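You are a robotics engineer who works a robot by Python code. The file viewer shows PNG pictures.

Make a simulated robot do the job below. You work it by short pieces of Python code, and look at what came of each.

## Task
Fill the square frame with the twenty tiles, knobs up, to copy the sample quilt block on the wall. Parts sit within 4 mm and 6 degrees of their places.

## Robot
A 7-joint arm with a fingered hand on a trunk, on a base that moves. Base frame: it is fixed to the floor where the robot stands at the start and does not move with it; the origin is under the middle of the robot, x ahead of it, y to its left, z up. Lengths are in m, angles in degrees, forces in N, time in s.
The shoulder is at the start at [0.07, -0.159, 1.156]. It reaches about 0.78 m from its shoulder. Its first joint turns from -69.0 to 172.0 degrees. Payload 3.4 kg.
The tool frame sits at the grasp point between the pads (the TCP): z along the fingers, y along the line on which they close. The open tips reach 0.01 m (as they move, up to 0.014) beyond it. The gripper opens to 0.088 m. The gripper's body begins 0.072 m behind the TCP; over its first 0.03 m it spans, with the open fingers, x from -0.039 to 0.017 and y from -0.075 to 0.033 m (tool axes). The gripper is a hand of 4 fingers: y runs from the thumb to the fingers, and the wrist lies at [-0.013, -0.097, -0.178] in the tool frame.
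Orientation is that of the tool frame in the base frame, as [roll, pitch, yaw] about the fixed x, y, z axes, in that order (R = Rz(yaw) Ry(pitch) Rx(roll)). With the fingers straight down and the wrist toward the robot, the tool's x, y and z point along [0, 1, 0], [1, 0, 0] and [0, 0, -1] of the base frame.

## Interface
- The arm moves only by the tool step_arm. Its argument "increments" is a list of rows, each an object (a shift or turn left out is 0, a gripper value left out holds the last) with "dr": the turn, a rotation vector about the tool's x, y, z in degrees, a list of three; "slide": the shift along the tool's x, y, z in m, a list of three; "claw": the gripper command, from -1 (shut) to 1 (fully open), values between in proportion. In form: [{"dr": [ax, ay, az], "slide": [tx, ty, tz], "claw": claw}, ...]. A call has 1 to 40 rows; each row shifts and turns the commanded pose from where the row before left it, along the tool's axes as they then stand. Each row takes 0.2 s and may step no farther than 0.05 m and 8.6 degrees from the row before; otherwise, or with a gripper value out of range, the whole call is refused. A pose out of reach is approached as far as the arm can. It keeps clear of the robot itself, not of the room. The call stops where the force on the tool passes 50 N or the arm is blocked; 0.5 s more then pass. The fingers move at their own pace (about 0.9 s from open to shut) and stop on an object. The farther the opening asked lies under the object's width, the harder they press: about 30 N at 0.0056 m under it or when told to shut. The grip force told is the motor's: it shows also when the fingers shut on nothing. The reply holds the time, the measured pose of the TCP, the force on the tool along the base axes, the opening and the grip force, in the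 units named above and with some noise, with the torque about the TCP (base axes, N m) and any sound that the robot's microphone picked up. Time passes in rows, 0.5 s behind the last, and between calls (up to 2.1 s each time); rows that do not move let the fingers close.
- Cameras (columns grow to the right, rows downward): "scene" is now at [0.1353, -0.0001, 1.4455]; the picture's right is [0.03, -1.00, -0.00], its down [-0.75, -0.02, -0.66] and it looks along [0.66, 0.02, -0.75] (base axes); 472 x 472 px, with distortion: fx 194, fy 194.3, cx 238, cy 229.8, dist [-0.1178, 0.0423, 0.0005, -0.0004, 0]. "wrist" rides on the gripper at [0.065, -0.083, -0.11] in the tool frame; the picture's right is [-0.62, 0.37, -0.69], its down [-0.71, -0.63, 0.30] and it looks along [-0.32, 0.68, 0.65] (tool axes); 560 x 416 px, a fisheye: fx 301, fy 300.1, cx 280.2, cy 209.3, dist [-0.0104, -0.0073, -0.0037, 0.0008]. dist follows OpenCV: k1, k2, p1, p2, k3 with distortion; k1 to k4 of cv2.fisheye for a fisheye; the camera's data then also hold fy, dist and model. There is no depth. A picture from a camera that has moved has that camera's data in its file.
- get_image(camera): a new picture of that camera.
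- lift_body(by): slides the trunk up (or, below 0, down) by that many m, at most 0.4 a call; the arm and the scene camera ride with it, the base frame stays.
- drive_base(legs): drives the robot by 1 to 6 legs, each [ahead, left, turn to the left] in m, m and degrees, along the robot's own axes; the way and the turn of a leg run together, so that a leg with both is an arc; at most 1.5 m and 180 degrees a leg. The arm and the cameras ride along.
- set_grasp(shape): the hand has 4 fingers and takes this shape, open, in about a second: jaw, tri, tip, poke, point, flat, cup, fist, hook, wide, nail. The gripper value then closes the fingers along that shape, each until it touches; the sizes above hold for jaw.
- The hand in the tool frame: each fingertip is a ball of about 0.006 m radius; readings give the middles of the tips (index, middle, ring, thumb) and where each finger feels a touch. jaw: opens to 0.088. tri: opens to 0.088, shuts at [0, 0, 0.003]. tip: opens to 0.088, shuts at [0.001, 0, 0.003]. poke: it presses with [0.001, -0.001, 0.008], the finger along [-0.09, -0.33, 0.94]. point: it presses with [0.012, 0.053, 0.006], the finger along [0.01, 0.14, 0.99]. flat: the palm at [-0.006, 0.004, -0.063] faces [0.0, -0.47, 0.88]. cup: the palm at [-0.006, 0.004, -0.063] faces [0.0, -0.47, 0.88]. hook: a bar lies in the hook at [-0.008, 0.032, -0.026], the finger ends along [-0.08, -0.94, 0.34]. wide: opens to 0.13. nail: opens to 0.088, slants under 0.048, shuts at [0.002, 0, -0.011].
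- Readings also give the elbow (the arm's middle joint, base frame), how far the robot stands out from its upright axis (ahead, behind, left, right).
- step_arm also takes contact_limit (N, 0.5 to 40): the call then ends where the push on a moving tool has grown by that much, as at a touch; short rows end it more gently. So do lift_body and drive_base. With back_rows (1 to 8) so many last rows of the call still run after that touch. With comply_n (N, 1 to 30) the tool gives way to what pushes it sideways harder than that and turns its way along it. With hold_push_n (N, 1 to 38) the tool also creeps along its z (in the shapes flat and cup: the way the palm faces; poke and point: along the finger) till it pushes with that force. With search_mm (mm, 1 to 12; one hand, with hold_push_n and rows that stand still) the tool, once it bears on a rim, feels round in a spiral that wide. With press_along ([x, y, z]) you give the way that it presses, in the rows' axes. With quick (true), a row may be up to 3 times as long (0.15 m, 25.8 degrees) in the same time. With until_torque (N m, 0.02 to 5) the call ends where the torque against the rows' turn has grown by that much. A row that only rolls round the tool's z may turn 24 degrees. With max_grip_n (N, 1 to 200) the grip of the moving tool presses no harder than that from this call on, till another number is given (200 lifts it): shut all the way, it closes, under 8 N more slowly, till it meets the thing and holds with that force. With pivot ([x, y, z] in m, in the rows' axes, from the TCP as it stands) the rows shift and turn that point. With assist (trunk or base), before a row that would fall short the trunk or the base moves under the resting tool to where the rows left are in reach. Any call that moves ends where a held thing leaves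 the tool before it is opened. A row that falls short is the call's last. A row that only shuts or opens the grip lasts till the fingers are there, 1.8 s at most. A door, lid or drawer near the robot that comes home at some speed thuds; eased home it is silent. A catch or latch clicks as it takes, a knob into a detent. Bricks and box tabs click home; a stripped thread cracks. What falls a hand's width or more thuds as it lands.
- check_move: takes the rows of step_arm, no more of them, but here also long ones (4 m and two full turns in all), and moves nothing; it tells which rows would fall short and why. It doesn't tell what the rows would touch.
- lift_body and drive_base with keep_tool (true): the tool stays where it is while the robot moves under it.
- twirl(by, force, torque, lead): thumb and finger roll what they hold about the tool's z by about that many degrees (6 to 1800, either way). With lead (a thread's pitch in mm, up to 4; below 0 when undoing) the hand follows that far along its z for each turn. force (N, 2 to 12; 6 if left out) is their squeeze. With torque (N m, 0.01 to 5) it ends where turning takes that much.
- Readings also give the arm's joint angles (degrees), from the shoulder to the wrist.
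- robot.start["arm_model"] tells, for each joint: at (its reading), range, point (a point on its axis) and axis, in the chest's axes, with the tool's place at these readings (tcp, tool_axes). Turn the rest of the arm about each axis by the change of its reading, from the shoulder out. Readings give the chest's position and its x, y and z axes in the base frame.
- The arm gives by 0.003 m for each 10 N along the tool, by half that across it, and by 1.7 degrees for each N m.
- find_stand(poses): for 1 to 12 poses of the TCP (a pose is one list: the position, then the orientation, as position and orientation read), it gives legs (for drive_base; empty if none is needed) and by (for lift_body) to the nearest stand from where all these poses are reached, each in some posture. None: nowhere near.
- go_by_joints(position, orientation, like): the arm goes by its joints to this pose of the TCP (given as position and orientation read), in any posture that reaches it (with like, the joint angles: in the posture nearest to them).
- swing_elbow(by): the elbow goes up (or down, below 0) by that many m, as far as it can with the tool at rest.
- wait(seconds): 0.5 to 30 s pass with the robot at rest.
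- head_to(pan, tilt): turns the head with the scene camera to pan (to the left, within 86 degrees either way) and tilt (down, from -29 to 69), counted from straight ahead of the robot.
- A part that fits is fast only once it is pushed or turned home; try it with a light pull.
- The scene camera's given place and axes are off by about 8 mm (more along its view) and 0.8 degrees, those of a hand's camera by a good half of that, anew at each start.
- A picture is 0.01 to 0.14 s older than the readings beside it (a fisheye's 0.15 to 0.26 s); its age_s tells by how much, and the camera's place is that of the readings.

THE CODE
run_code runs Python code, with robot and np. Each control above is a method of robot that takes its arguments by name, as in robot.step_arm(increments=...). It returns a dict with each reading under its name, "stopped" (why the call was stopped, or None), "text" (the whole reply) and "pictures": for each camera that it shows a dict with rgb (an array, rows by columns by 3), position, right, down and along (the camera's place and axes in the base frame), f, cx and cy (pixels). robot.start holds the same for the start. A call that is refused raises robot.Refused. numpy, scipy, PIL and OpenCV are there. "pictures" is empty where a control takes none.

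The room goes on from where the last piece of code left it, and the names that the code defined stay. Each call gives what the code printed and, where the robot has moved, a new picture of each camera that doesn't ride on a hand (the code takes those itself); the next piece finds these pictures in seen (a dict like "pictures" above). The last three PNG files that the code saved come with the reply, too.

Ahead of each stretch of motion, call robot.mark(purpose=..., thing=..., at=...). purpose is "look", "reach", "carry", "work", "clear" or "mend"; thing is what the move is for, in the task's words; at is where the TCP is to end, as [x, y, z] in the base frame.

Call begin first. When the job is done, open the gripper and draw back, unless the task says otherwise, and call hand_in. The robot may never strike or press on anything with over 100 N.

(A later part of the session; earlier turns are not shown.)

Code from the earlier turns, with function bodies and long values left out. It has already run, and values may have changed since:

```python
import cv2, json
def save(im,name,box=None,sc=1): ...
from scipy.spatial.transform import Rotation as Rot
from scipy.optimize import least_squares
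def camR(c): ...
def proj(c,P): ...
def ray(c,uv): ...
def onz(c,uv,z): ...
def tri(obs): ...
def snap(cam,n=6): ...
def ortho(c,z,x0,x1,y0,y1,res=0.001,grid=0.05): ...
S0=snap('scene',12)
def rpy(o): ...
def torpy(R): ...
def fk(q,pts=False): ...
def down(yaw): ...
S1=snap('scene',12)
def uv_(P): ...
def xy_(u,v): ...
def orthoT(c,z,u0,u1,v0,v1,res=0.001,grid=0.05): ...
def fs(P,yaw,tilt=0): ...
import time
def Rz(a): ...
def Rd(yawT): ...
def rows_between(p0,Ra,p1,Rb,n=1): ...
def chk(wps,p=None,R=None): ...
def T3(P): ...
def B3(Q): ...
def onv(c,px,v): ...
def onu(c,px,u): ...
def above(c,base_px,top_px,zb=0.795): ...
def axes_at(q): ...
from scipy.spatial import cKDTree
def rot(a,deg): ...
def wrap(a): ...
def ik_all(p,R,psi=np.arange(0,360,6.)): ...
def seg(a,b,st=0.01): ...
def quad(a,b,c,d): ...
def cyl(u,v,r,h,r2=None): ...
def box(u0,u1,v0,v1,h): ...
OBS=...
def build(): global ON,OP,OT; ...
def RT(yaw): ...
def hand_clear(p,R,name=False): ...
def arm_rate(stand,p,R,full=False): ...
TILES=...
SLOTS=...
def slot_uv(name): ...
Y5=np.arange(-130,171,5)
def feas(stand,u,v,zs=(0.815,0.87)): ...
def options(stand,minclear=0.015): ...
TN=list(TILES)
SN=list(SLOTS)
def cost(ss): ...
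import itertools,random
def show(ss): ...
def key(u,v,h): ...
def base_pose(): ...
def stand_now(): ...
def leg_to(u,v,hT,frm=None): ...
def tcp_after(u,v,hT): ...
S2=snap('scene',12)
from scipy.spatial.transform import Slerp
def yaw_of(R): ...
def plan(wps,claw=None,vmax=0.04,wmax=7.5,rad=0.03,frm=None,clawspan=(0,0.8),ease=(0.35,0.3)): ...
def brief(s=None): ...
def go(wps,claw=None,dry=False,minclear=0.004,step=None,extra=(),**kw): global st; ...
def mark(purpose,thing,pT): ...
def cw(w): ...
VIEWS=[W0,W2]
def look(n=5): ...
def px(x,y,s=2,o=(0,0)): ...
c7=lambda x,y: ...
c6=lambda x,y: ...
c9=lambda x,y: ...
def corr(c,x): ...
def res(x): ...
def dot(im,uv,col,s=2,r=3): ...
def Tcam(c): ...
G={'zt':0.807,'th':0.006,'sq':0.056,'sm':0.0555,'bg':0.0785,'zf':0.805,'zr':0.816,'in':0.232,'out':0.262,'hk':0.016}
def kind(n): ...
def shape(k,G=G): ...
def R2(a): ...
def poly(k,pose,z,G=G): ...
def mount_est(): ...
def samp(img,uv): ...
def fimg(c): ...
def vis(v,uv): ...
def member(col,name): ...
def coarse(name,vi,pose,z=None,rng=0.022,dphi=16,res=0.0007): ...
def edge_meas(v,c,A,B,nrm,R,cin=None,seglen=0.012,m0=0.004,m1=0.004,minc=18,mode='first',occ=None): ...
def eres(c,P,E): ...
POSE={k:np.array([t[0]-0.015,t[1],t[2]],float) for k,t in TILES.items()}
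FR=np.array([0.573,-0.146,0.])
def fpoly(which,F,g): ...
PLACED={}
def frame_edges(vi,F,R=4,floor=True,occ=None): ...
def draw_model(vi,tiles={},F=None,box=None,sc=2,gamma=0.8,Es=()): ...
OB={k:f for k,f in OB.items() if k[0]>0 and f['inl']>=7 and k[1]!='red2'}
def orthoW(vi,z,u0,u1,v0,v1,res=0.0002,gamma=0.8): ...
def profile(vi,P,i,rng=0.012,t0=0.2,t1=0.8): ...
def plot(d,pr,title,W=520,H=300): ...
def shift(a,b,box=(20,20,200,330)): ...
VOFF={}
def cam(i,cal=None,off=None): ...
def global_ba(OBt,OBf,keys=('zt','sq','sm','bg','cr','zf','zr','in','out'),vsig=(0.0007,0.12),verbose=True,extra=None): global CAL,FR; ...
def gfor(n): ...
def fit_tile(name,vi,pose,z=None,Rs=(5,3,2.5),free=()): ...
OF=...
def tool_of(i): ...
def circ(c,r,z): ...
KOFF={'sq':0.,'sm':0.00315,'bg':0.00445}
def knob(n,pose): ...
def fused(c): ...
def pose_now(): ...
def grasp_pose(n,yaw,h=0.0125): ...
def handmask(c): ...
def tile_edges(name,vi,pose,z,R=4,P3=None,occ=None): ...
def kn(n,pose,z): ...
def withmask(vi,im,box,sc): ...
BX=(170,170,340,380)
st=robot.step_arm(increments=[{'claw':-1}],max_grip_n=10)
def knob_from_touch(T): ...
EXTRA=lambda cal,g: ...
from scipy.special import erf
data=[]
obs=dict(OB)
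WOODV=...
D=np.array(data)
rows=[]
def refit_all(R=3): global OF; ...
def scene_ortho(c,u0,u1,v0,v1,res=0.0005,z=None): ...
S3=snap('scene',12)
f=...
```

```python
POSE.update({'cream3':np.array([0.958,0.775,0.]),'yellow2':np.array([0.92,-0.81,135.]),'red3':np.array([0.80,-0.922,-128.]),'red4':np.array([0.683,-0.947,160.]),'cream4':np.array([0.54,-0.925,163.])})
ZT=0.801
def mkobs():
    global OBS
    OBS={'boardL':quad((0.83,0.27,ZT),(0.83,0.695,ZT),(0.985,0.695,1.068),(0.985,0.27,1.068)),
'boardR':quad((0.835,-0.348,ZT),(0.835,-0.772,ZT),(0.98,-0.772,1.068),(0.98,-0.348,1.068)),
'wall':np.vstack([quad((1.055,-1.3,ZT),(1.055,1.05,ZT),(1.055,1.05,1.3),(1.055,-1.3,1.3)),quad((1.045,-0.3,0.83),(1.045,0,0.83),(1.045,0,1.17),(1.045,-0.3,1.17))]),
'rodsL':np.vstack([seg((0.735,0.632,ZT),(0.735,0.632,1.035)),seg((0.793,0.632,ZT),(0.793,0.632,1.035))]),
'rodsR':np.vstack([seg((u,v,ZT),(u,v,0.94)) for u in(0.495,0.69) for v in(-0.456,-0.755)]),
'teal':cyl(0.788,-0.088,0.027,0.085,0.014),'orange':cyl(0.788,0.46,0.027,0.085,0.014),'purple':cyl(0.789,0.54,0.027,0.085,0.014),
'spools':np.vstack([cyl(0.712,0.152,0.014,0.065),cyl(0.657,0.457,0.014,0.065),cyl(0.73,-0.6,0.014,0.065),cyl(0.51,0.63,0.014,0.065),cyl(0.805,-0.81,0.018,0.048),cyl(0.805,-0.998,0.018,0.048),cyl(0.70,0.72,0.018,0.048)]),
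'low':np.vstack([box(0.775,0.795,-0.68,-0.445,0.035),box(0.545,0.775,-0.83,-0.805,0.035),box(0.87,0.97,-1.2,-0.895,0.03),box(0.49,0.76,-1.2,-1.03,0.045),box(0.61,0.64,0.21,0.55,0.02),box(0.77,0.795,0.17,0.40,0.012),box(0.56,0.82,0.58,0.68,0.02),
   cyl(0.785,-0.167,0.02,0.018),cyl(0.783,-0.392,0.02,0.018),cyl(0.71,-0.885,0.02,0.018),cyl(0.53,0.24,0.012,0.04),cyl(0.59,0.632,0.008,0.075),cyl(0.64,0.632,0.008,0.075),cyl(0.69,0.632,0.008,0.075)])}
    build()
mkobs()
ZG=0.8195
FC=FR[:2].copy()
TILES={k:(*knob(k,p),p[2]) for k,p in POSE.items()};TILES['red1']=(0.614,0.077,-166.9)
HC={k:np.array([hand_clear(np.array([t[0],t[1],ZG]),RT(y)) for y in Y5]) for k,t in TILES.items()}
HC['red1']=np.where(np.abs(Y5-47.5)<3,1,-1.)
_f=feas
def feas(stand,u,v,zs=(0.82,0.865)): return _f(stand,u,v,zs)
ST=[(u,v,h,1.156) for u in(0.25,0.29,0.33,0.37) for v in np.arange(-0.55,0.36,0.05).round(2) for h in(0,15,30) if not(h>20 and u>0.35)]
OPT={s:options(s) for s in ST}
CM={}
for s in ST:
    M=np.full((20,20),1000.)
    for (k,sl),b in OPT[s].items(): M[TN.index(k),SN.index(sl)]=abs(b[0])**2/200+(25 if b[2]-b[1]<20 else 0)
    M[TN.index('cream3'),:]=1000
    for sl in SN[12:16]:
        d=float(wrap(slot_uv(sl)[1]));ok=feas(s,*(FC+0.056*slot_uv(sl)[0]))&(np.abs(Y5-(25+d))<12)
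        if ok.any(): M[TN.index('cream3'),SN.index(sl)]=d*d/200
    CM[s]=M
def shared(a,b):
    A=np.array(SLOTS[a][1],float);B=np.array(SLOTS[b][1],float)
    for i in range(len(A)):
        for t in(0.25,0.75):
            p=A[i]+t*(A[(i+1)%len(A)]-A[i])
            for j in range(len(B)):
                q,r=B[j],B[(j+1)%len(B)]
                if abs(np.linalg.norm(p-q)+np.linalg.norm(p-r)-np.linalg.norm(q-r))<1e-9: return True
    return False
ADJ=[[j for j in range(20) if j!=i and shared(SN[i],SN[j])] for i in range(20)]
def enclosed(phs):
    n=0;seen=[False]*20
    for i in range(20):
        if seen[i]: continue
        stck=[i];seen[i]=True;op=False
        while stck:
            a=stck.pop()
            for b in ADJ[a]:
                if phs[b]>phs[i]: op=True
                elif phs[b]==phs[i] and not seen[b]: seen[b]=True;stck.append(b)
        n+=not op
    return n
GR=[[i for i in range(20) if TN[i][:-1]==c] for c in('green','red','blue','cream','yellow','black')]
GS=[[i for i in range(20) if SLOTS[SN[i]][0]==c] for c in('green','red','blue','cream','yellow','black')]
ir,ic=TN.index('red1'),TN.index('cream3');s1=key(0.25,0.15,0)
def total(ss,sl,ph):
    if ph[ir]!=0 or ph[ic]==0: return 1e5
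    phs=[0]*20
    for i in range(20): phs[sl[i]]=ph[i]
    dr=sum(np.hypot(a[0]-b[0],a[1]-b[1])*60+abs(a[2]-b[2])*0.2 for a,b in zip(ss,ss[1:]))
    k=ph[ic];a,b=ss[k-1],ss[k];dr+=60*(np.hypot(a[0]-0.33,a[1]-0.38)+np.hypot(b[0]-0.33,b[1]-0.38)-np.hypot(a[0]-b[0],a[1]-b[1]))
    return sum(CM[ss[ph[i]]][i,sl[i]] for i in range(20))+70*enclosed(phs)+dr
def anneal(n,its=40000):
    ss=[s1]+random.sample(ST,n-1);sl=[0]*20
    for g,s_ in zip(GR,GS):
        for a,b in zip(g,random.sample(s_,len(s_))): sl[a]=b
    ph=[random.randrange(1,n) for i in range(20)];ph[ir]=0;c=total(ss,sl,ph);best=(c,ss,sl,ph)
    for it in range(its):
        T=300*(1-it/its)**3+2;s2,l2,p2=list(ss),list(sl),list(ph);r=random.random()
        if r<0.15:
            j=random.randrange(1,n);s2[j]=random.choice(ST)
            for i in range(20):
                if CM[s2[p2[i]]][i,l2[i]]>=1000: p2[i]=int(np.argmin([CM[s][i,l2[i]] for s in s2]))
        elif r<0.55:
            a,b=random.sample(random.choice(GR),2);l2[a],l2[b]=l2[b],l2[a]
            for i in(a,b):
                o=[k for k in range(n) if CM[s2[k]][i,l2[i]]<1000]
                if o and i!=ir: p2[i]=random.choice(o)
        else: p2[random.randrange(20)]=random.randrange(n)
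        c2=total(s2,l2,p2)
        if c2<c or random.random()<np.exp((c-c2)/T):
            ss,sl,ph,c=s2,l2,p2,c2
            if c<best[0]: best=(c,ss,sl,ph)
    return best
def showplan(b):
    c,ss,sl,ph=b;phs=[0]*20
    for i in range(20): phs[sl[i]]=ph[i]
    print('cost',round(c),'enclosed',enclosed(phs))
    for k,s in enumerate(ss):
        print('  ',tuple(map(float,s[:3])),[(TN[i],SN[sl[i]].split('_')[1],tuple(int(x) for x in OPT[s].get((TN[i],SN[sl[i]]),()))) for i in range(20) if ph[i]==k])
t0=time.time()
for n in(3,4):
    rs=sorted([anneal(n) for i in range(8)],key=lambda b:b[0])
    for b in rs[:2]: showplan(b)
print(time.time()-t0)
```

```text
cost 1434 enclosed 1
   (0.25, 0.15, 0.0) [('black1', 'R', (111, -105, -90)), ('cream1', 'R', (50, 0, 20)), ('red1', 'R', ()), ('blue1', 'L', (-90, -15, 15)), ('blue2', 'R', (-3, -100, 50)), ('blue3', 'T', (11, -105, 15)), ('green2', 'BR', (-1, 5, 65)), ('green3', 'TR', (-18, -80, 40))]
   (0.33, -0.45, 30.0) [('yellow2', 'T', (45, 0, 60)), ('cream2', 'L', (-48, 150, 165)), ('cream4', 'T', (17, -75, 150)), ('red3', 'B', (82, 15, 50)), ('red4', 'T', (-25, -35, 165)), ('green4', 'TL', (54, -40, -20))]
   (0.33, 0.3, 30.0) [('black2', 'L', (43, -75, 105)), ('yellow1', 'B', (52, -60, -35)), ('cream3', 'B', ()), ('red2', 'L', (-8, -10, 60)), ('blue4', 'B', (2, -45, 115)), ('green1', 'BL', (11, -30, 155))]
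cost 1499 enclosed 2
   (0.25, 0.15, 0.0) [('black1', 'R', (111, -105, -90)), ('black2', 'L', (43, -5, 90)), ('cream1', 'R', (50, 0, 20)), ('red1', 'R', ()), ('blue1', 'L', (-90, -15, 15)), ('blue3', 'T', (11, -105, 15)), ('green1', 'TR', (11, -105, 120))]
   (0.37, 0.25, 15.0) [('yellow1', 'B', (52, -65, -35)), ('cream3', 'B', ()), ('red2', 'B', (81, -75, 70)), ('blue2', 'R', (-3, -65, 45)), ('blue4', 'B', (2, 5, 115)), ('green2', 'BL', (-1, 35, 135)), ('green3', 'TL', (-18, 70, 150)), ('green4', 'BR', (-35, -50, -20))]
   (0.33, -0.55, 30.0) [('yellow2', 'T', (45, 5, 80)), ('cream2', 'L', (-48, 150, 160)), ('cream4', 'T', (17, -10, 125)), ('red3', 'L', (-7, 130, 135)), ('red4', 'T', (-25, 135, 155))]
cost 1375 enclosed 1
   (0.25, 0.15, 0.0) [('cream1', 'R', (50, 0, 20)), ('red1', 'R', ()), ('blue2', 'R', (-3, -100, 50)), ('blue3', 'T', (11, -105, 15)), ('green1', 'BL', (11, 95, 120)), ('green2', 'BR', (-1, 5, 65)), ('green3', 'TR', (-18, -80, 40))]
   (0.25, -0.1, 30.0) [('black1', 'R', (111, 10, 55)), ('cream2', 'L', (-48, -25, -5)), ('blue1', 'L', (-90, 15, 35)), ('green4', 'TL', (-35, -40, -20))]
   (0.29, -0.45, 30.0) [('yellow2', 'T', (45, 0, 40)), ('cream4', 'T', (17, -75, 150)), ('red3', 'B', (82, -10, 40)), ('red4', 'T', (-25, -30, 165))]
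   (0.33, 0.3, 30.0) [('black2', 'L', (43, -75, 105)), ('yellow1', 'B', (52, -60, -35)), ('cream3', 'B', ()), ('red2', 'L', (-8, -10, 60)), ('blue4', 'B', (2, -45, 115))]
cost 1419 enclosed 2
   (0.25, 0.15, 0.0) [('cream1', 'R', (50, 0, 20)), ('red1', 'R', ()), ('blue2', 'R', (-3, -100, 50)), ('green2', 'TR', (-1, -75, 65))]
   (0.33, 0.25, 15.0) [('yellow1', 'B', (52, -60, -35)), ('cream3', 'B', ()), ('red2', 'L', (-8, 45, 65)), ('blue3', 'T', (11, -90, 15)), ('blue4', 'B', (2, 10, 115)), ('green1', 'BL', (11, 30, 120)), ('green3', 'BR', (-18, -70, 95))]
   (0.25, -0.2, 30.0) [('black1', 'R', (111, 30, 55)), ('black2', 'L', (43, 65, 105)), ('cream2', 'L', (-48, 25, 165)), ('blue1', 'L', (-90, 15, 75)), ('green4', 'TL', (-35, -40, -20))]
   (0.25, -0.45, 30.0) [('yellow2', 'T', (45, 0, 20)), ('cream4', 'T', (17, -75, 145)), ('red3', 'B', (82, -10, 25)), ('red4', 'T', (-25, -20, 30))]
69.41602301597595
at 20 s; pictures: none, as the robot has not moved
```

```python
MARG=0.00085
def real(k):
    g=dict(G);g['sq']+=2*MARG;g['sm']+=3.414*MARG;g['bg']+=3.414*MARG;return g
def rpoly(n,pose): return poly(kind(n),np.asarray(pose),0,real(0))[:,:2]
def layout():
    g=real(0);H=G['in']/2;s=g['sq'];l=g['sm'];h=g['bg']/np.sqrt(2);gw,gc,gs=0.0012,0.0007,0.0007
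    cg=H-gw-s/2;ap=H-gc-h;x0=H-gw-s-gs;y0=ap+x0-gs*np.sqrt(2)-l;L={}
    ab=y0-0.0008-h;ya=(np.sqrt(2)*(y0-h)-ab)/(1+np.sqrt(2))
    for n in SLOTS:
        c,ph,_=slot_uv(n);sg=np.sign(np.round(c,3));col=SLOTS[n][0]
        if col=='green': q=sg*cg
        elif col=='cream': q=sg*(ap+2*h/3)
        elif col=='black': q=sg*(ab+2*h/3)
        elif col=='yellow': q=sg*(ya+2*h/3)
        else: q=sg*np.where(np.abs(c)>1,y0+l/3,x0-l/3)
        L[n]=np.r_[q,ph]
    return L
LAY=layout()
def to_table(q): return np.r_[FR[:2]+R2(FR[2])@q[:2],q[2]+FR[2]]
def to_frame(p): return np.r_[R2(-FR[2])@(p[:2]-FR[:2]),p[2]-FR[2]]
def sep(A,B):
    best=-1
    for P,Q in((A,B),(B,A)):
        e=np.roll(P,-1,0)-P;n=np.c_[e[:,1],-e[:,0]];n/=np.linalg.norm(n,axis=1)[:,None]
        best=max(best,((Q[None]-P[:,None])*n[:,None]).sum(-1).min(1).max())
    return best
def gaps(n,q,others=None):
    """q in frame coordinates -> gaps to walls and placed tiles"""
    P=rpoly(n,q);H=G['in']/2;o={'wT':H-P[:,0].max(),'wB':H+P[:,0].min(),'wL':H-P[:,1].max(),'wR':H+P[:,1].min()}
    for s,p in (PLACED if others is None else others).items():
        if s!=n: o[s]=sep(P,rpoly(s,p))
    return o
def near(o,lim=0.004): return {k:round(float(v)*1000,2) for k,v in o.items() if v<lim}
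for n in('green_TL','red_R','cream_R','black_R','yellow_T'): print(n,LAY[n],'dev from 56 grid %.1f, 57.2 grid %.1f'%tuple(1000*np.linalg.norm(LAY[n][:2]-a*slot_uv(n)[0]) for a in(0.056,0.0572)),near(gaps(n,LAY[n],LAY),0.003))
HELD={}
def measure_held(n,vi,guess,z,Rs=(4,3,2)):
    f=fit_tile(n,vi,guess,z,Rs=Rs);pt,Rt=tool_of(vi)
    HELD.update(name=n,c=Rt.T@(np.r_[f['pose'][:2],z]-pt),R=Rt.T@Rz(f['pose'][2]));return f
def held_pose(p,R):
    c=p+R@HELD['c'];M=R@HELD['R'];return np.r_[c[:2],np.degrees(np.arctan2(M[1,0],M[0,0]))],c[2]
def tool_for(pose,ztop):
    R=Rz(pose[2])@HELD['R'].T;return np.r_[pose[:2],ztop]-R@HELD['c'],R
f=measure_held('red1',8,obs[8,'red1']['pose'],G['zt']);print(HELD)
LOOSE=set(TN)-{'red1'}
def small_obs(skip=None):
    pts=[]
    for n in LOOSE:
        if n==skip: continue
        k=knob(n,POSE[n]);pts+=[circ(k,0.006,G['zt']+0.014)]+[seg(a,b,0.005) for P in[poly(kind(n),POSE[n],G['zt'])] for a,b in zip(P,np.roll(P,1,0))]
    for s,q in PLACED.items():
        if s!=skip: pts.append(circ(knob(s,to_table(q)),0.006,G['zf']+0.022))
    for w in('itop','otop'): P=fpoly(w,FR,G);pts+=[seg(a,b,0.004) for a,b in zip(P,np.roll(P,1,0))]
    return np.vstack(pts)
def path_report(Pn,Rn,held=True,skip=None):
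    p0,R0_=pose_now();Ps=np.vstack([p0,Pn]);Rs=Rot.from_matrix(np.concatenate([R0_[None],Rn]));t=np.linspace(0,len(Ps)-1,4*len(Ps))
    Pi=np.stack([np.interp(t,np.arange(len(Ps)),Ps[:,k]) for k in range(3)],1);Ri=Slerp(np.arange(len(Ps)),Rs)(t).as_matrix()
    so=small_obs(skip);tr=cKDTree(np.vstack([so,OP]));out=[]
    if held:
        P=np.c_[rpoly(HELD['name'],[0,0,0]),np.zeros(len(shape(kind(HELD['name']))))];X=np.vstack([seg(a*s,b*s,0.004) for s in(1,0.7,0.4) for a,b in zip(P,np.roll(P,1,0))])-[0,0,0.008];X=X@HELD['R'].T+HELD['c']
    else: X=np.array([[0.007,0.018,0.009],[-0.008,0.018,0.009],[0,-0.018,0.009]])
    d=np.array([tr.query(p+X@R.T)[0].min() for p,R in zip(Pi,Ri)])
    return (d[::4]*1000).round().astype(int).tolist(),round(d.min()*1000,1)
def carry_wps(pe,Re,zc=0.872,via=(),bulge=None):
    p,R=pose_now();y0,y1=yaw_of(R),yaw_of(Re)
    return [(np.r_[p[:2],zc-0.004],R)]+list(via)+[(np.r_[pe[:2],zc],Re),(pe,Re)]
tgt=to_table(LAY['red_R']);ZP=G['zf']+0.008
pe,Re=tool_for(tgt,ZP+0.013);print(pe,yaw_of(Re))
via=[(np.array([0.655,-0.06,0.875]),RT(-26))]
wps=carry_wps(pe,Re,via=via);rows,Pn,Rn=plan(wps,wmax=8.3);print(path_report(Pn,Rn));go(wps,dry=True,wmax=8.3)
print(arm_rate(stand_now(),pe,Re,True))
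```

```text
green_TL [0.0855 0.0855 0.    ] dev from 56 grid 2.2, 57.2 grid 0.4 {'wT': 1.2, 'wL': 1.2, 'red_T': 0.7, 'blue_L': 0.7, 'cream_T': 2.03, 'cream_L': 2.03, 'yellow_T': 2.03, 'black_L': 2.03}
red_R [ 0.0386 -0.0769 45.    ] dev from 56 grid 2.5, 57.2 grid 0.8 {'wR': 0.36, 'green_TR': 0.7, 'blue_T': 1.09, 'blue_R': 2.02, 'cream_R': 0.7, 'yellow_T': 2.43, 'black_R': 0.8}
cream_R [ 0.     -0.0951 90.    ] dev from 56 grid 1.7, 57.2 grid 0.3 {'wR': 0.7, 'green_TR': 2.03, 'green_BR': 2.03, 'red_R': 0.7, 'blue_R': 0.7, 'black_R': 0.36}
black_R [ 0.     -0.0389 90.    ] dev from 56 grid 1.5, 57.2 grid 0.7 {'green_TR': 2.03, 'green_BR': 2.03, 'red_R': 0.8, 'red_B': 2.43, 'blue_T': 2.43, 'blue_R': 0.8, 'cream_R': 0.36, 'yellow_T': 1.68, 'yellow_B': 1.68, 'black_L': 2.3}
yellow_T [  0.038   0.    180.   ] dev from 56 grid 0.7, 57.2 grid 0.1 {'green_TL': 2.03, 'green_TR': 2.03, 'red_T': 1.68, 'red_R': 2.43, 'blue_T': 1.68, 'blue_L': 2.43, 'cream_T': 1.24, 'yellow_B': 1.06, 'black_L': 1.68, 'black_R': 1.68}
{'name': 'red1', 'c': array([-0.004 ,  0.0018,  0.0098]), 'R': array([[ 0.5698, -0.8218, -0.0013],
       [-0.8218, -0.5698,  0.0003],
       [-0.001 ,  0.001 , -1.    ]])}
[ 0.6174 -0.2225  0.8443] -100.4194135974997
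([39, 38, 50, 51, 39, 32, 31, 32, 33, 34, 34, 35, 35, 35, 35, 36, 38, 42, 46, 50, 37, 28, 14], np.float64(5.3))
rows 22 clear (np.float64(0.047), np.str_('spools'), 11) short None
(np.float64(0.09231469001499193), np.float64(27.694407004497577), np.float64(0.15882816059454052), np.float64(0.18309669310981147), array([126.9416,   8.537 , -17.8086, 116.3056, 101.3229,  28.0692, -20.7789]), np.float64(0.35054673951499576), array([ 0.5576, -0.0568,  1.3003]))
at 20 s; pictures: scene
```

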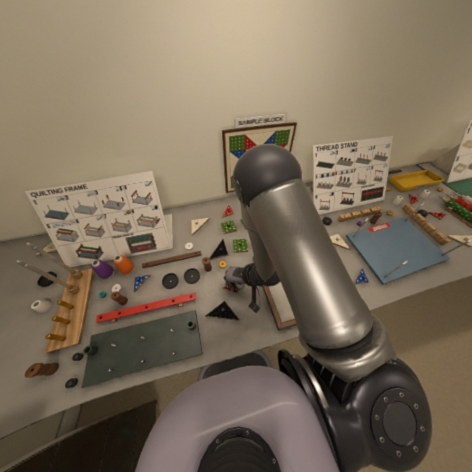

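```python
mark('carry','red tile',tool_for(tgt,ZP)[0])
go(wps,wmax=8.3);print(st['fingertips'])
a=look();vi=len(VIEWS)-1;print(vi,pe,fused(a)[0])
ph,zh=held_pose(*tool_of(vi))
save(draw_model(vi,{'a':poly('sm',ph,zh),'*':poly('sm',tgt,ZP)},FR,None,2.5 and 3,0.7)[:,:1300],'a.png')
print(shift(VIEWS[8]['rgb'],a['rgb'],(222,215,262,300)))
```

```text
t 25.5 p [ 0.6175 -0.2233  0.8453] yaw -100.30 z [-0.007  0.001 -1.   ] F [0.5, 0.3, -0.3] w 0.0047 g 10.0 q [126.5, 6.0, -19.1, 116.2, 105.0, 26.0, -23.2]  
    {'touch': [[0.0037, 0.0033, 0.0032], [-0.0052, 0.0067, 0.003], None, [-0.0001, -0.0052, 0.0028]], "joints allow a turn about the tool's z of": [210.0, -10.0]}
[[0.0068, 0.0047, 0.0037], [-0.0069, 0.0094, 0.0028], [-0.0205, -0.0034, -0.0554], [-0.0002, -0.009, 0.0016]]
9 [ 0.6174 -0.2225  0.8443] [ 0.6186 -0.2234  0.8453]
[ 0.1399 -1.5016]
at 25 s; pictures: scene, a.png
```

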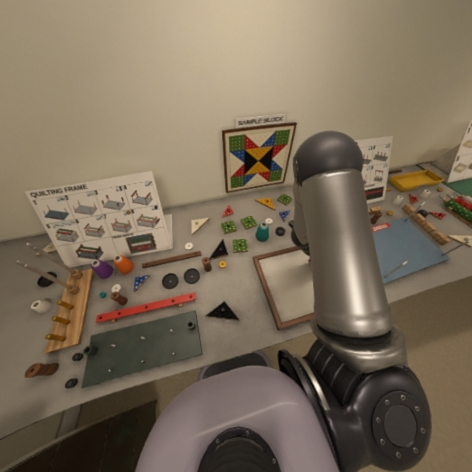

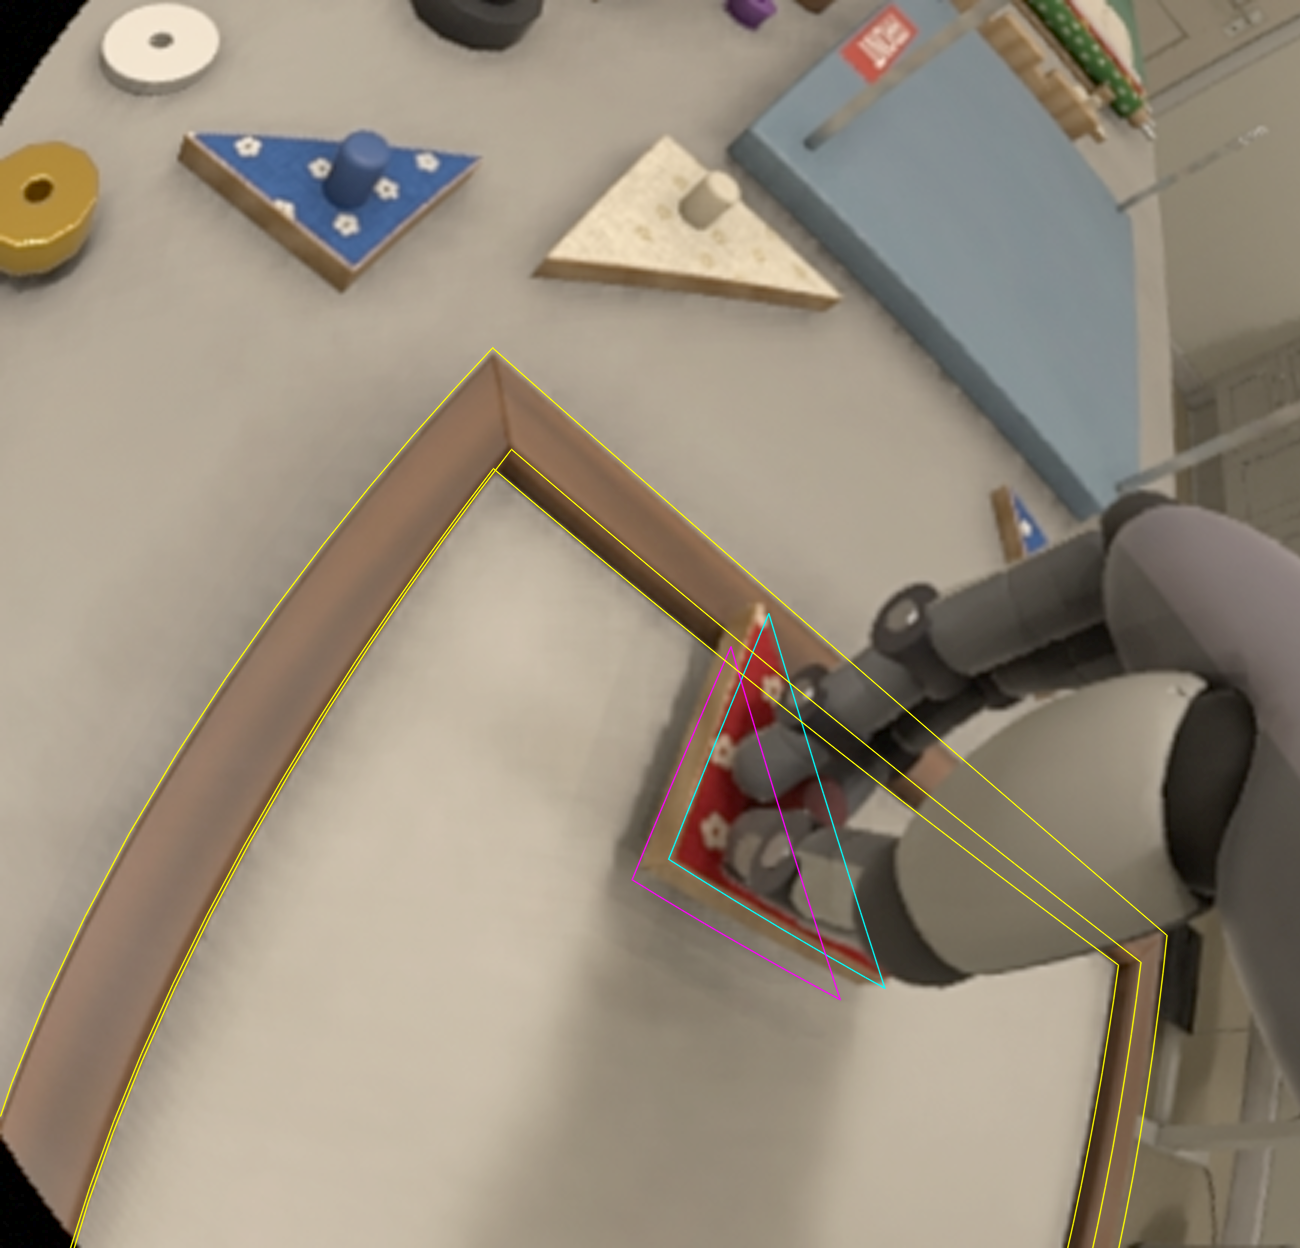

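```python
def occ_mask(vi,held=None,skip=None,knobs=True):
    c=cam(vi);m=np.zeros((416,560),np.uint8)
    def hull(X):
        if ((X-c['position'])@c['along']).min()<0.01: return
        cv2.fillConvexPoly(m,cv2.convexHull(np.round(proj(c,X)).astype(np.int32)),1)
    if held is not None:
        n,pose,z=held;P=rpoly(n,pose);P=np.vstack([seg(np.r_[a,0],np.r_[b,0]) for a,b in zip(P,np.roll(P,1,0))]);hull(np.vstack([P+[0,0,z],P+[0,0,z-0.008]]))
        m=cv2.dilate(m,np.ones((7,7),np.uint8))
    if knobs:
        for s,q in PLACED.items():
            k=knob(s,to_table(q));hull(np.vstack([circ(k,0.007,ZP),circ(k,0.007,ZP+0.015)]))
    def f(X):
        uv=np.round(proj(c,X)).astype(int);return m[np.clip(uv[...,1],0,415),np.clip(uv[...,0],0,559)]>0
    return f
def fit_held(n,vi,pose,z,Rs=(4,3,2),tilt=None,zsig=None):
    """fit with optional tilt (deg prior) and height; turns about the grip point"""
    c=cam(vi);g=gfor(n);k=kind(n);S=np.c_[shape(k,g),np.zeros(len(shape(k,g)))];x=np.r_[pose,0,0,0.];g0=np.array([KOFF[k],0,0.007])
    def P3(x):
        Rt=Rot.from_rotvec([x[4],x[5],0],degrees=True).as_matrix();A=Rz(x[2]);return (S-g0)@(Rt@A).T+A@g0+[x[0],x[1],z+x[3]]
    for R in Rs:
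        E=tile_edges(n,vi,None,None,R,P3(x))
        if len(E)<5: return None
        s=least_squares(lambda y:np.r_[eres(c,P3(y),E),(y[:2]-pose[:2])*20,y[3]/(zsig or 1e-6)*0.3,y[4:]/(tilt or 1e-4)*0.3],x,loss='cauchy',f_scale=0.4,x_scale=[.001,.001,1,.001,1,1]);x=s.x
    r=s.fun[:len(E)]
    return {'pose':x[:3],'dz':x[3],'tilt':x[4:],'E':E,'P':P3(x),'r':r,'n':len(E),'inl':int((np.abs(r)<0.7).sum()),'sides':len({e[0] for e,q in zip(E,r) if abs(q)<0.7})}
ph,zh=held_pose(*tool_of(9))
for R in(5,3):
    OF[9]=frame_edges(9,FR,R,occ=occ_mask(9,('red1',ph,zh)))
    for n in('blue2','cream2'): OB[9,n]=fit_tile(n,9,POSE[n],Rs=(R,2.5))
    out=global_ba(OB,OF,verbose=2 if R==3 else 0,extra=EXTRA);POSE.update(out)
for w,E in OF[9].items():
    if E: print(w,[e[0] for e in E][::4],eres(cam(9),fpoly(w,FR,G),E).round(1))
f8=measure_held('red1',8,obs[8,'red1']['pose'],G['zt']);print(HELD['c'])
ph,zh=held_pose(*tool_of(9));print(ph,zh,tool_of(9)[0])
for tl,zs in[(None,None),(None,0.001),(2,None),(2,0.001)]:
    f=fit_held('red1',9,ph,zh,tilt=tl,zsig=zs);print(tl,zs,f['pose'],f['dz'],f['tilt'],f['r'].round(1))
save(np.hstack([draw_model(8,{},None,BX,5,0.6),draw_model(9,{'a':f['P']},None,BX,5,0.6)]),'a.png')
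```

```text
rms 0.18485562026566715 702 CAL [ 1.5299 -0.8229  2.1567] [ 0.2466 -0.1617 -0.1096] sd [0.3612 0.3736 0.5396] [0.1139 0.0955 0.0939]
FR [ 0.5744 -0.1468 -0.2439] {'zt': (0.8086, 0.0004), 'sq': (0.0536, 0.0003), 'sm': (0.053, 0.0002), 'bg': (0.0764, 0.0003), 'cr': (0.0026, 0.0003), 'zf': (0.8134, 0.0005), 'zr': (0.8215, 0.0005), 'in': (0.2289, 0.0005), 'out': (0.2603, 0.0005)}
  view 1 [ 0.1 -0.1  0.4] [ 0.11  0.01 -0.08]
  view 2 [ 0.   0.2 -0.6] [ 0.05 -0.02  0.05]
  view 3 [ 0.3 -0.9  0.3] [-0.1  -0.12 -0.14]
  view 4 [ 0.1 -1.1  0.1] [-0.06  0.03 -0.19]
  view 5 [0.3 0.3 0.7] [-0.03 -0.09  0.31]
  view 6 [-0.1 -0.1 -0.4] [-0.02  0.04 -0.04]
  view 7 [-0.   0.6 -1.2] [-0.02  0.05 -0.  ]
  view 8 [-0.4  0.7 -0.8] [-0.    0.07 -0.01]
  view 9 [-0.1  0.6  1.4] [-0.05  0.02  0.04]
floor [1, 1, 2] [ 0.2  0.1  0.1  0.1  0.   0.1 -0.2 -0.1 -0.2 -0.2]
itop [3, 3, 3] [ 0.  -0.  -0.   0.1  0.   0.1 -0.1  0.  -0.  -0.1]
otop [1, 1, 2, 3, 3, 3] [ 1.1 -0.4 -0.2 -0.  -0.   0.   0.1  0.1 -0.   0.   0.   0.  -0.  -0.1 -0.   0.   0.   0.  -0.  -0.1 -0. ]
[-0.0041  0.0018  0.0098]
[ 0.6153 -0.2242 44.8662] 0.8369741182158956 [ 0.6197 -0.2232  0.8468]
None None [ 0.6154 -0.2252 47.7986] 6.170160604500941e-10 [-0. -0.] [-0.1  0.  -0.8  0.   0.  -0.1 -0.1  0.  -0.9  0.1  0.1 -0. ]
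None 0.001 [ 0.6157 -0.2249 47.7866] 0.00044330134917978974 [-0. -0.] [-0.   0.1 -0.8  0.1 -0.1 -0.  -0.1  0.1 -0.8  0.1  0.1 -0. ]
2 None [ 0.6154 -0.2252 48.2032] 1.0358468508467307e-10 [-0.6034 -0.538 ] [-0.   0.2 -0.5  0.1 -0.  -0.1 -0.1  0.1 -0.8  0.1  0.1 -0. ]
2 0.001 [ 0.6155 -0.2251 48.1591] 9.396946729023238e-05 [-0.5497 -0.5419] [-0.   0.2 -0.5  0.1 -0.  -0.1 -0.1  0.1 -0.8  0.1  0.1 -0. ]
at 25 s; pictures: a.png
```

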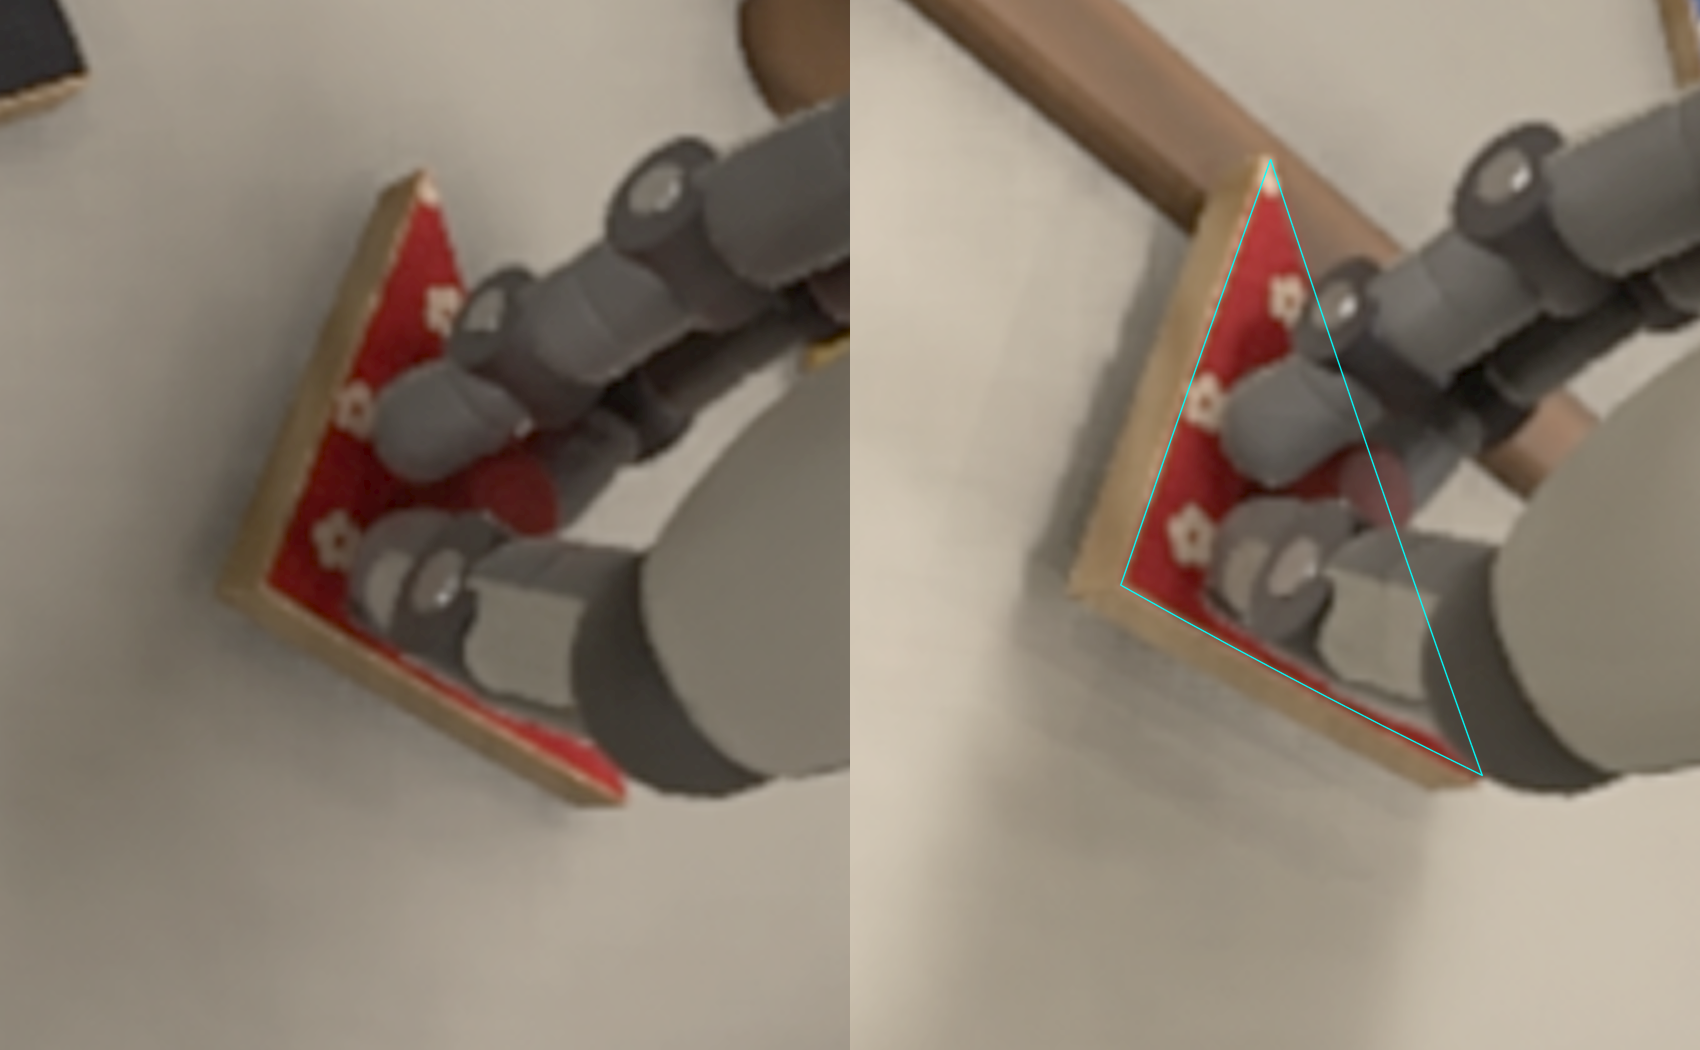

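```python
from scipy.optimize import minimize
ZP=G['zf']+0.008;LAY=layout()
def set_held(n,vi,pose,z):
    pt,Rt=tool_of(vi);HELD.update(name=n,c=Rt.T@(np.r_[pose[:2],z]-pt),R=Rt.T@Rz(pose[2]))
def entry_pose(slot,q,want=0.0016,maxd=0.0045):
    def f(x):
        g=np.array(list(gaps(slot,q+[x[0]/1000,x[1]/1000,0]).values()))*1000
        return 30*np.sum(np.maximum(want*1000-g,0)**2)+x@x+50*max(0,np.hypot(*x)-maxd*1000)**2
    x=minimize(f,[0,0],method='Nelder-Mead',options={'initial_simplex':[[0,0],[1,0],[0,1]],'xatol':.02,'fatol':.01}).x;return q+[x[0]/1000,x[1]/1000,0]
def rows_of(poses,frm=None):
    pp,Rp=pose_now() if frm is None else frm;rows=[]
    for p,R in poses:
        rows.append({'slide':(Rp.T@(p-pp)).round(6).tolist(),'dr':Rot.from_matrix(Rp.T@R).as_rotvec(degrees=True).round(4).tolist()});pp,Rp=p,R
    return rows
def lower(slot,q,qe,limit=3.5,zend=-0.0003):
    global st
    p0,R0_=pose_now();h=held_pose(p0,R0_)[1]-ZP;T,Te=to_table(q),to_table(qe)
    seq=[(Te,min(h-0.001,0.0115)),(Te,0.0095),(Te,0.006),(Te,0.003)]
    if np.linalg.norm(T[:2]-Te[:2])>0.0004: seq+=[((T+Te)/2,0.0018),(T,0.001)]
    seq+=[(T,zend)]
    poses=[tool_for(a,ZP+b) for a,b in seq];rows=rows_of(poses)
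    e=robot.check_move(increments=rows).get('would fall short');assert e is None,e
    st=robot.step_arm(increments=rows,contact_limit=limit);brief();return poses[-1]
def localize(vi,held=None,Rs=(5,3),sig=(0.0008,0.12),tiles=(),skip=(),verbose=True,floor=True):
    """view offset from the frame's edges, placed tiles and named loose tiles"""
    if np.isscalar(sig[0]): sg=np.array([sig[0]]*3+[np.radians(sig[1])]*3)
    else: sg=np.r_[sig[0],np.radians(sig[1])]
    x=VOFF.get(vi,np.zeros(6));VOFF[vi]=x
    for R in Rs:
        hd=None if held is None else held();oc=occ_mask(vi,hd);c=cam(vi)
        def occF(X):
            o=oc(X)
            if X[...,2].mean()<G['zf']+0.001:
                for s,q in PLACED.items():
                    o=o|(np.linalg.norm(X[...,:2]-to_table(q)[:2],axis=-1)<0.065)
            return o
        EF=frame_edges(vi,FR,R,floor,occF);ET={}
        for s,q in PLACED.items():
            P=poly(kind(s),to_table(q),ZP,gfor(s))
            if s in skip or np.linalg.norm(P.mean(0)-c['position'])>0.27: continue
            E=tile_edges(s,vi,None,None,min(R,3),P,oc)
            if E: ET[s]=(P,E)
        for n in tiles:
            P=poly(kind(n),POSE[n],G['zt'],gfor(n));E=tile_edges(n,vi,None,None,R,P,oc)
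            if E: ET[n]=(P,E)
        def f(y):
            c=cam(vi,None,y);r=[eres(c,fpoly(w,FR,G),E) for w,E in EF.items() if E]+[0.5*eres(c,P,E) for P,E in ET.values()]
            r=np.concatenate(r) if r else np.zeros(0)
            return np.r_[np.sign(r)*0.4*np.sqrt(np.log1p((r/0.4)**2)),y/sg*0.4]
        s=least_squares(f,x,x_scale=0.001);x=s.x;VOFF[vi]=x
    r=s.fun[:-6]
    if verbose: print('view',vi,'off',(x[:3]*1000).round(1),np.degrees(x[3:]).round(2),'nF',{w:len(E) for w,E in EF.items()},'nT',sum(len(e[1]) for e in ET.values()),'mad %.2f'%(np.median(np.abs(r)) if len(r) else -1))
    return EF,ET
def heldfn(vi): return lambda:(HELD['name'],)+held_pose(*tool_of(vi))
f=fit_held('red1',9,ph,zh,tilt=0.7,zsig=0.0004);set_held('red1',9,f['pose'],zh+f['dz'])
slot='red_R';q=LAY[slot];qe=entry_pose(slot,q);print(q,qe,near(gaps(slot,qe)))
pf,Rf=lower(slot,q,qe)
a=look();vi=len(VIEWS)-1
OF[vi],_=localize(vi,heldfn(vi));pt,Rt=tool_of(vi);print('tool err',(pt-pf)*1000,yaw_of(Rt)-yaw_of(Rf))
ph,zh=held_pose(pt,Rt);f=fit_held('red1',vi,ph,ZP);print((zh-ZP)*1000,'err',(to_frame(f['pose'])-q)*[1000,1000,1],f['r'].round(1),near(gaps(slot,to_frame(f['pose']))))
save(draw_model(vi,{'a':f['P'],'*':poly('sm',to_table(q),ZP)},FR,(140,120,340,380),5,0.6),'a.png')
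```

```text
[ 0.0386 -0.0767 45.    ] [ 0.0386 -0.0756 45.    ] {'wR': 1.57}
t 27.1 p [ 0.6157 -0.2197  0.8343] yaw -103.60 z [-0.007  0.002 -1.   ] F [0.5, 0.2, -0.8] w 0.0053 g 9.6 q [124.5, 7.1, -17.5, 114.6, 107.4, 28.0, -22.2] STOP stopped in row 6: the force on the tool changed by as much as was asked; the commanded pose now lies on the row's line, as far along as the tool got
    {'touch': [[0.0046, 0.0021, 0.0034], [-0.0039, 0.006, 0.0053], None, [-0.0001, -0.0057, 0.0031]], "joints allow a turn about the tool's z of": [210.0, -10.0], 'stopped in row 6': "the force on the tool changed by as much as was asked; the commanded pose now lies on the row's line, as far along as the tool got"}
view 10 off [-0.9 -0.8  0.6] [-0.09 -0.03 -0.01] nF {'floor': 10, 'itop': 9, 'otop': 22} nT 0 mad 0.05
tool err [0.3104 1.8889 2.3318] -0.07559461083785379
2.028438160801005 err [ 0.3727 -0.3371 -0.6158] [ 0.   0.8 -0.1 -1.2 -1.7  1.5  1.2 -0.1] {'wR': -0.04}
at 27 s; pictures: scene, a.png
```

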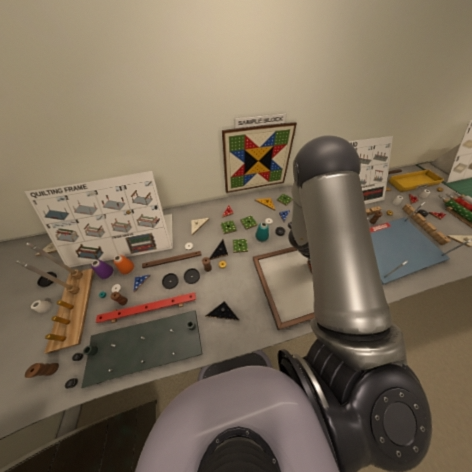

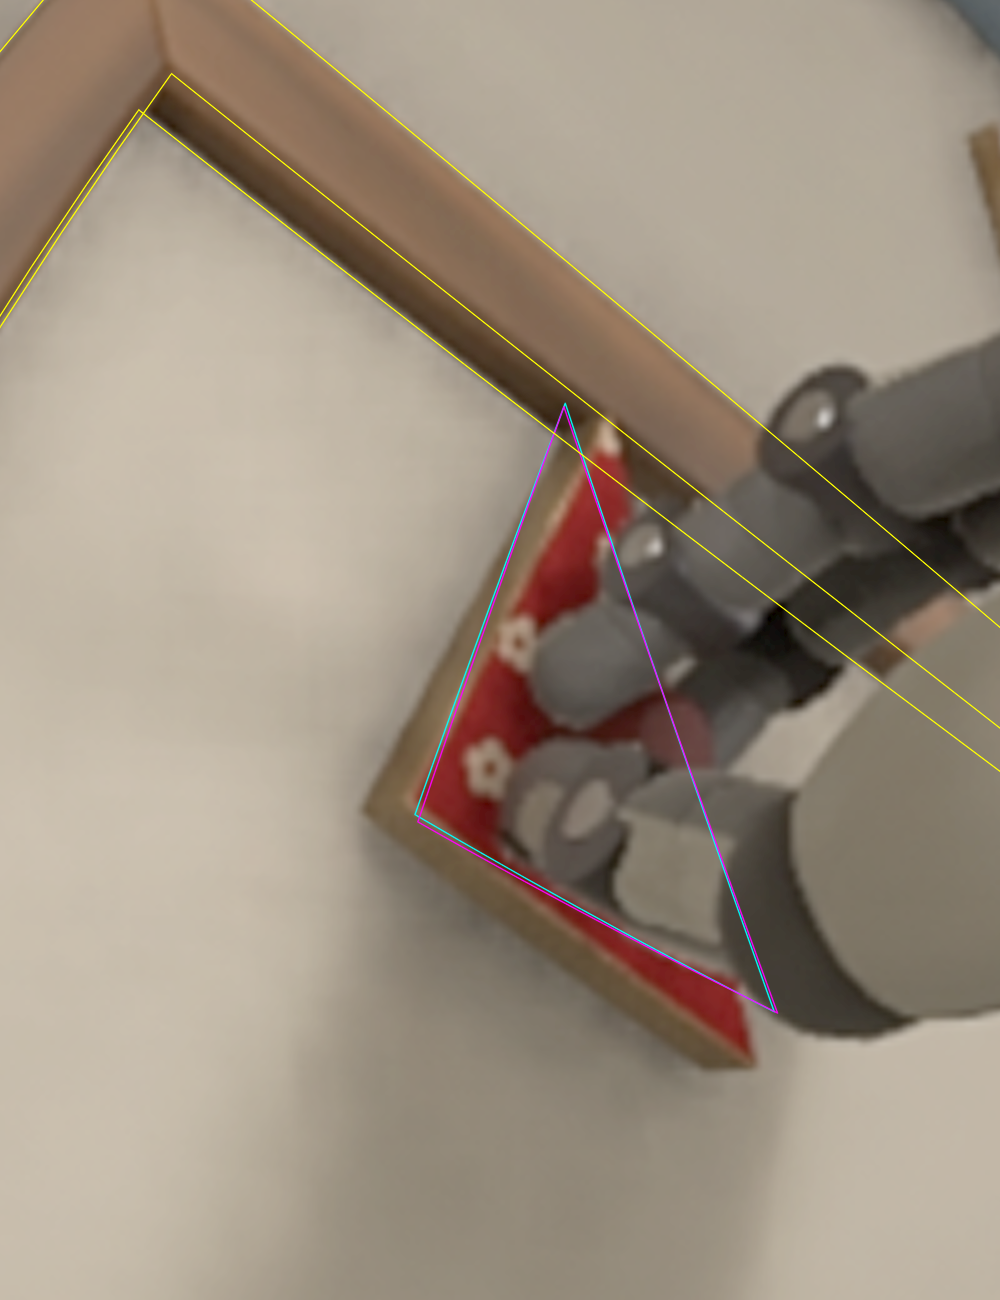

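```python
def coarse_held(n,vi,ph,z,span=24):
    best=None
    for d in np.arange(-span,span+1,3):
        k=knob(n,ph);p=np.r_[k-KOFF[kind(n)]*R2(ph[2]+d)[:,0],ph[2]+d];f=fit_held(n,vi,p,z,Rs=(4,3))
        if f:
            s=np.sum(np.exp(-(f['r']/0.5)**2))
            if best is None or s>best[0]: best=(s,f['pose'])
    return best[1]
p=coarse_held('red1',10,ph,ZP)
for tl,zs in[(None,None),(None,0.002),(3,0.002)]:
    f=fit_held('red1',10,p,ZP,tilt=tl,zsig=zs);print(tl,zs,(to_frame(f['pose'])-q)*[1000,1000,1],f['dz'],f['tilt'],f['r'].round(1),near(gaps(slot,to_frame(f['pose']))))
f=fit_held('red1',10,p,ZP);Pr=np.c_[rpoly('red1',f['pose']),np.full(3,G['zf'])]
print(st['fingertips'],knob_from_touch(st['touch']),pt,Rt.T@(np.r_[knob('red1',f['pose']),ZP]-pt))
save(np.hstack([draw_model(10,{'a':f['P'],'*':Pr},FR,(200,180,310,345),8,0.6),draw_model(10,{},None,(200,180,310,345),8,0.6)]),'a.png')
```

```text
None None [-1.1712  1.3862 -8.624 ] 4.974695421614853e-10 [-0. -0.] [ 0.1 -0.1 -0.1 -1.2 -0.   0.  -0.2 -0.3  0.1 -0.1  0.2  0.2] {'wR': -0.49}
None 0.002 [ 1.5593  3.5036 -8.6876] 0.005082011095504947 [-0. -0.] [ 0.  -0.  -0.1 -0.  -0.1  0.1 -0.   0.  -0.4 -0.1 -0.1  0.1  0.1] {'wR': 1.61}
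3 0.002 [-0.347   1.9233 -7.5727] 0.0014807361258986165 [-2.5176 -2.1793] [-0.   0.  -0.  -0.1  0.1 -0.   0.  -0.4 -0.1 -0.1  0.1  0.1] {'wR': 0.28}
[[0.0069, 0.0046, 0.0022], [-0.0065, 0.0087, 0.0025], [-0.0205, -0.0034, -0.0554], [0.0006, -0.0091, 0.002]] (array([-0.0012,  0.0004]), np.float64(0.003933333333333333), np.float64(0.0002070473323968437)) [ 0.6174 -0.2201  0.8332] [-0.003   0.0011  0.0118]
at 27 s; pictures: a.png
```

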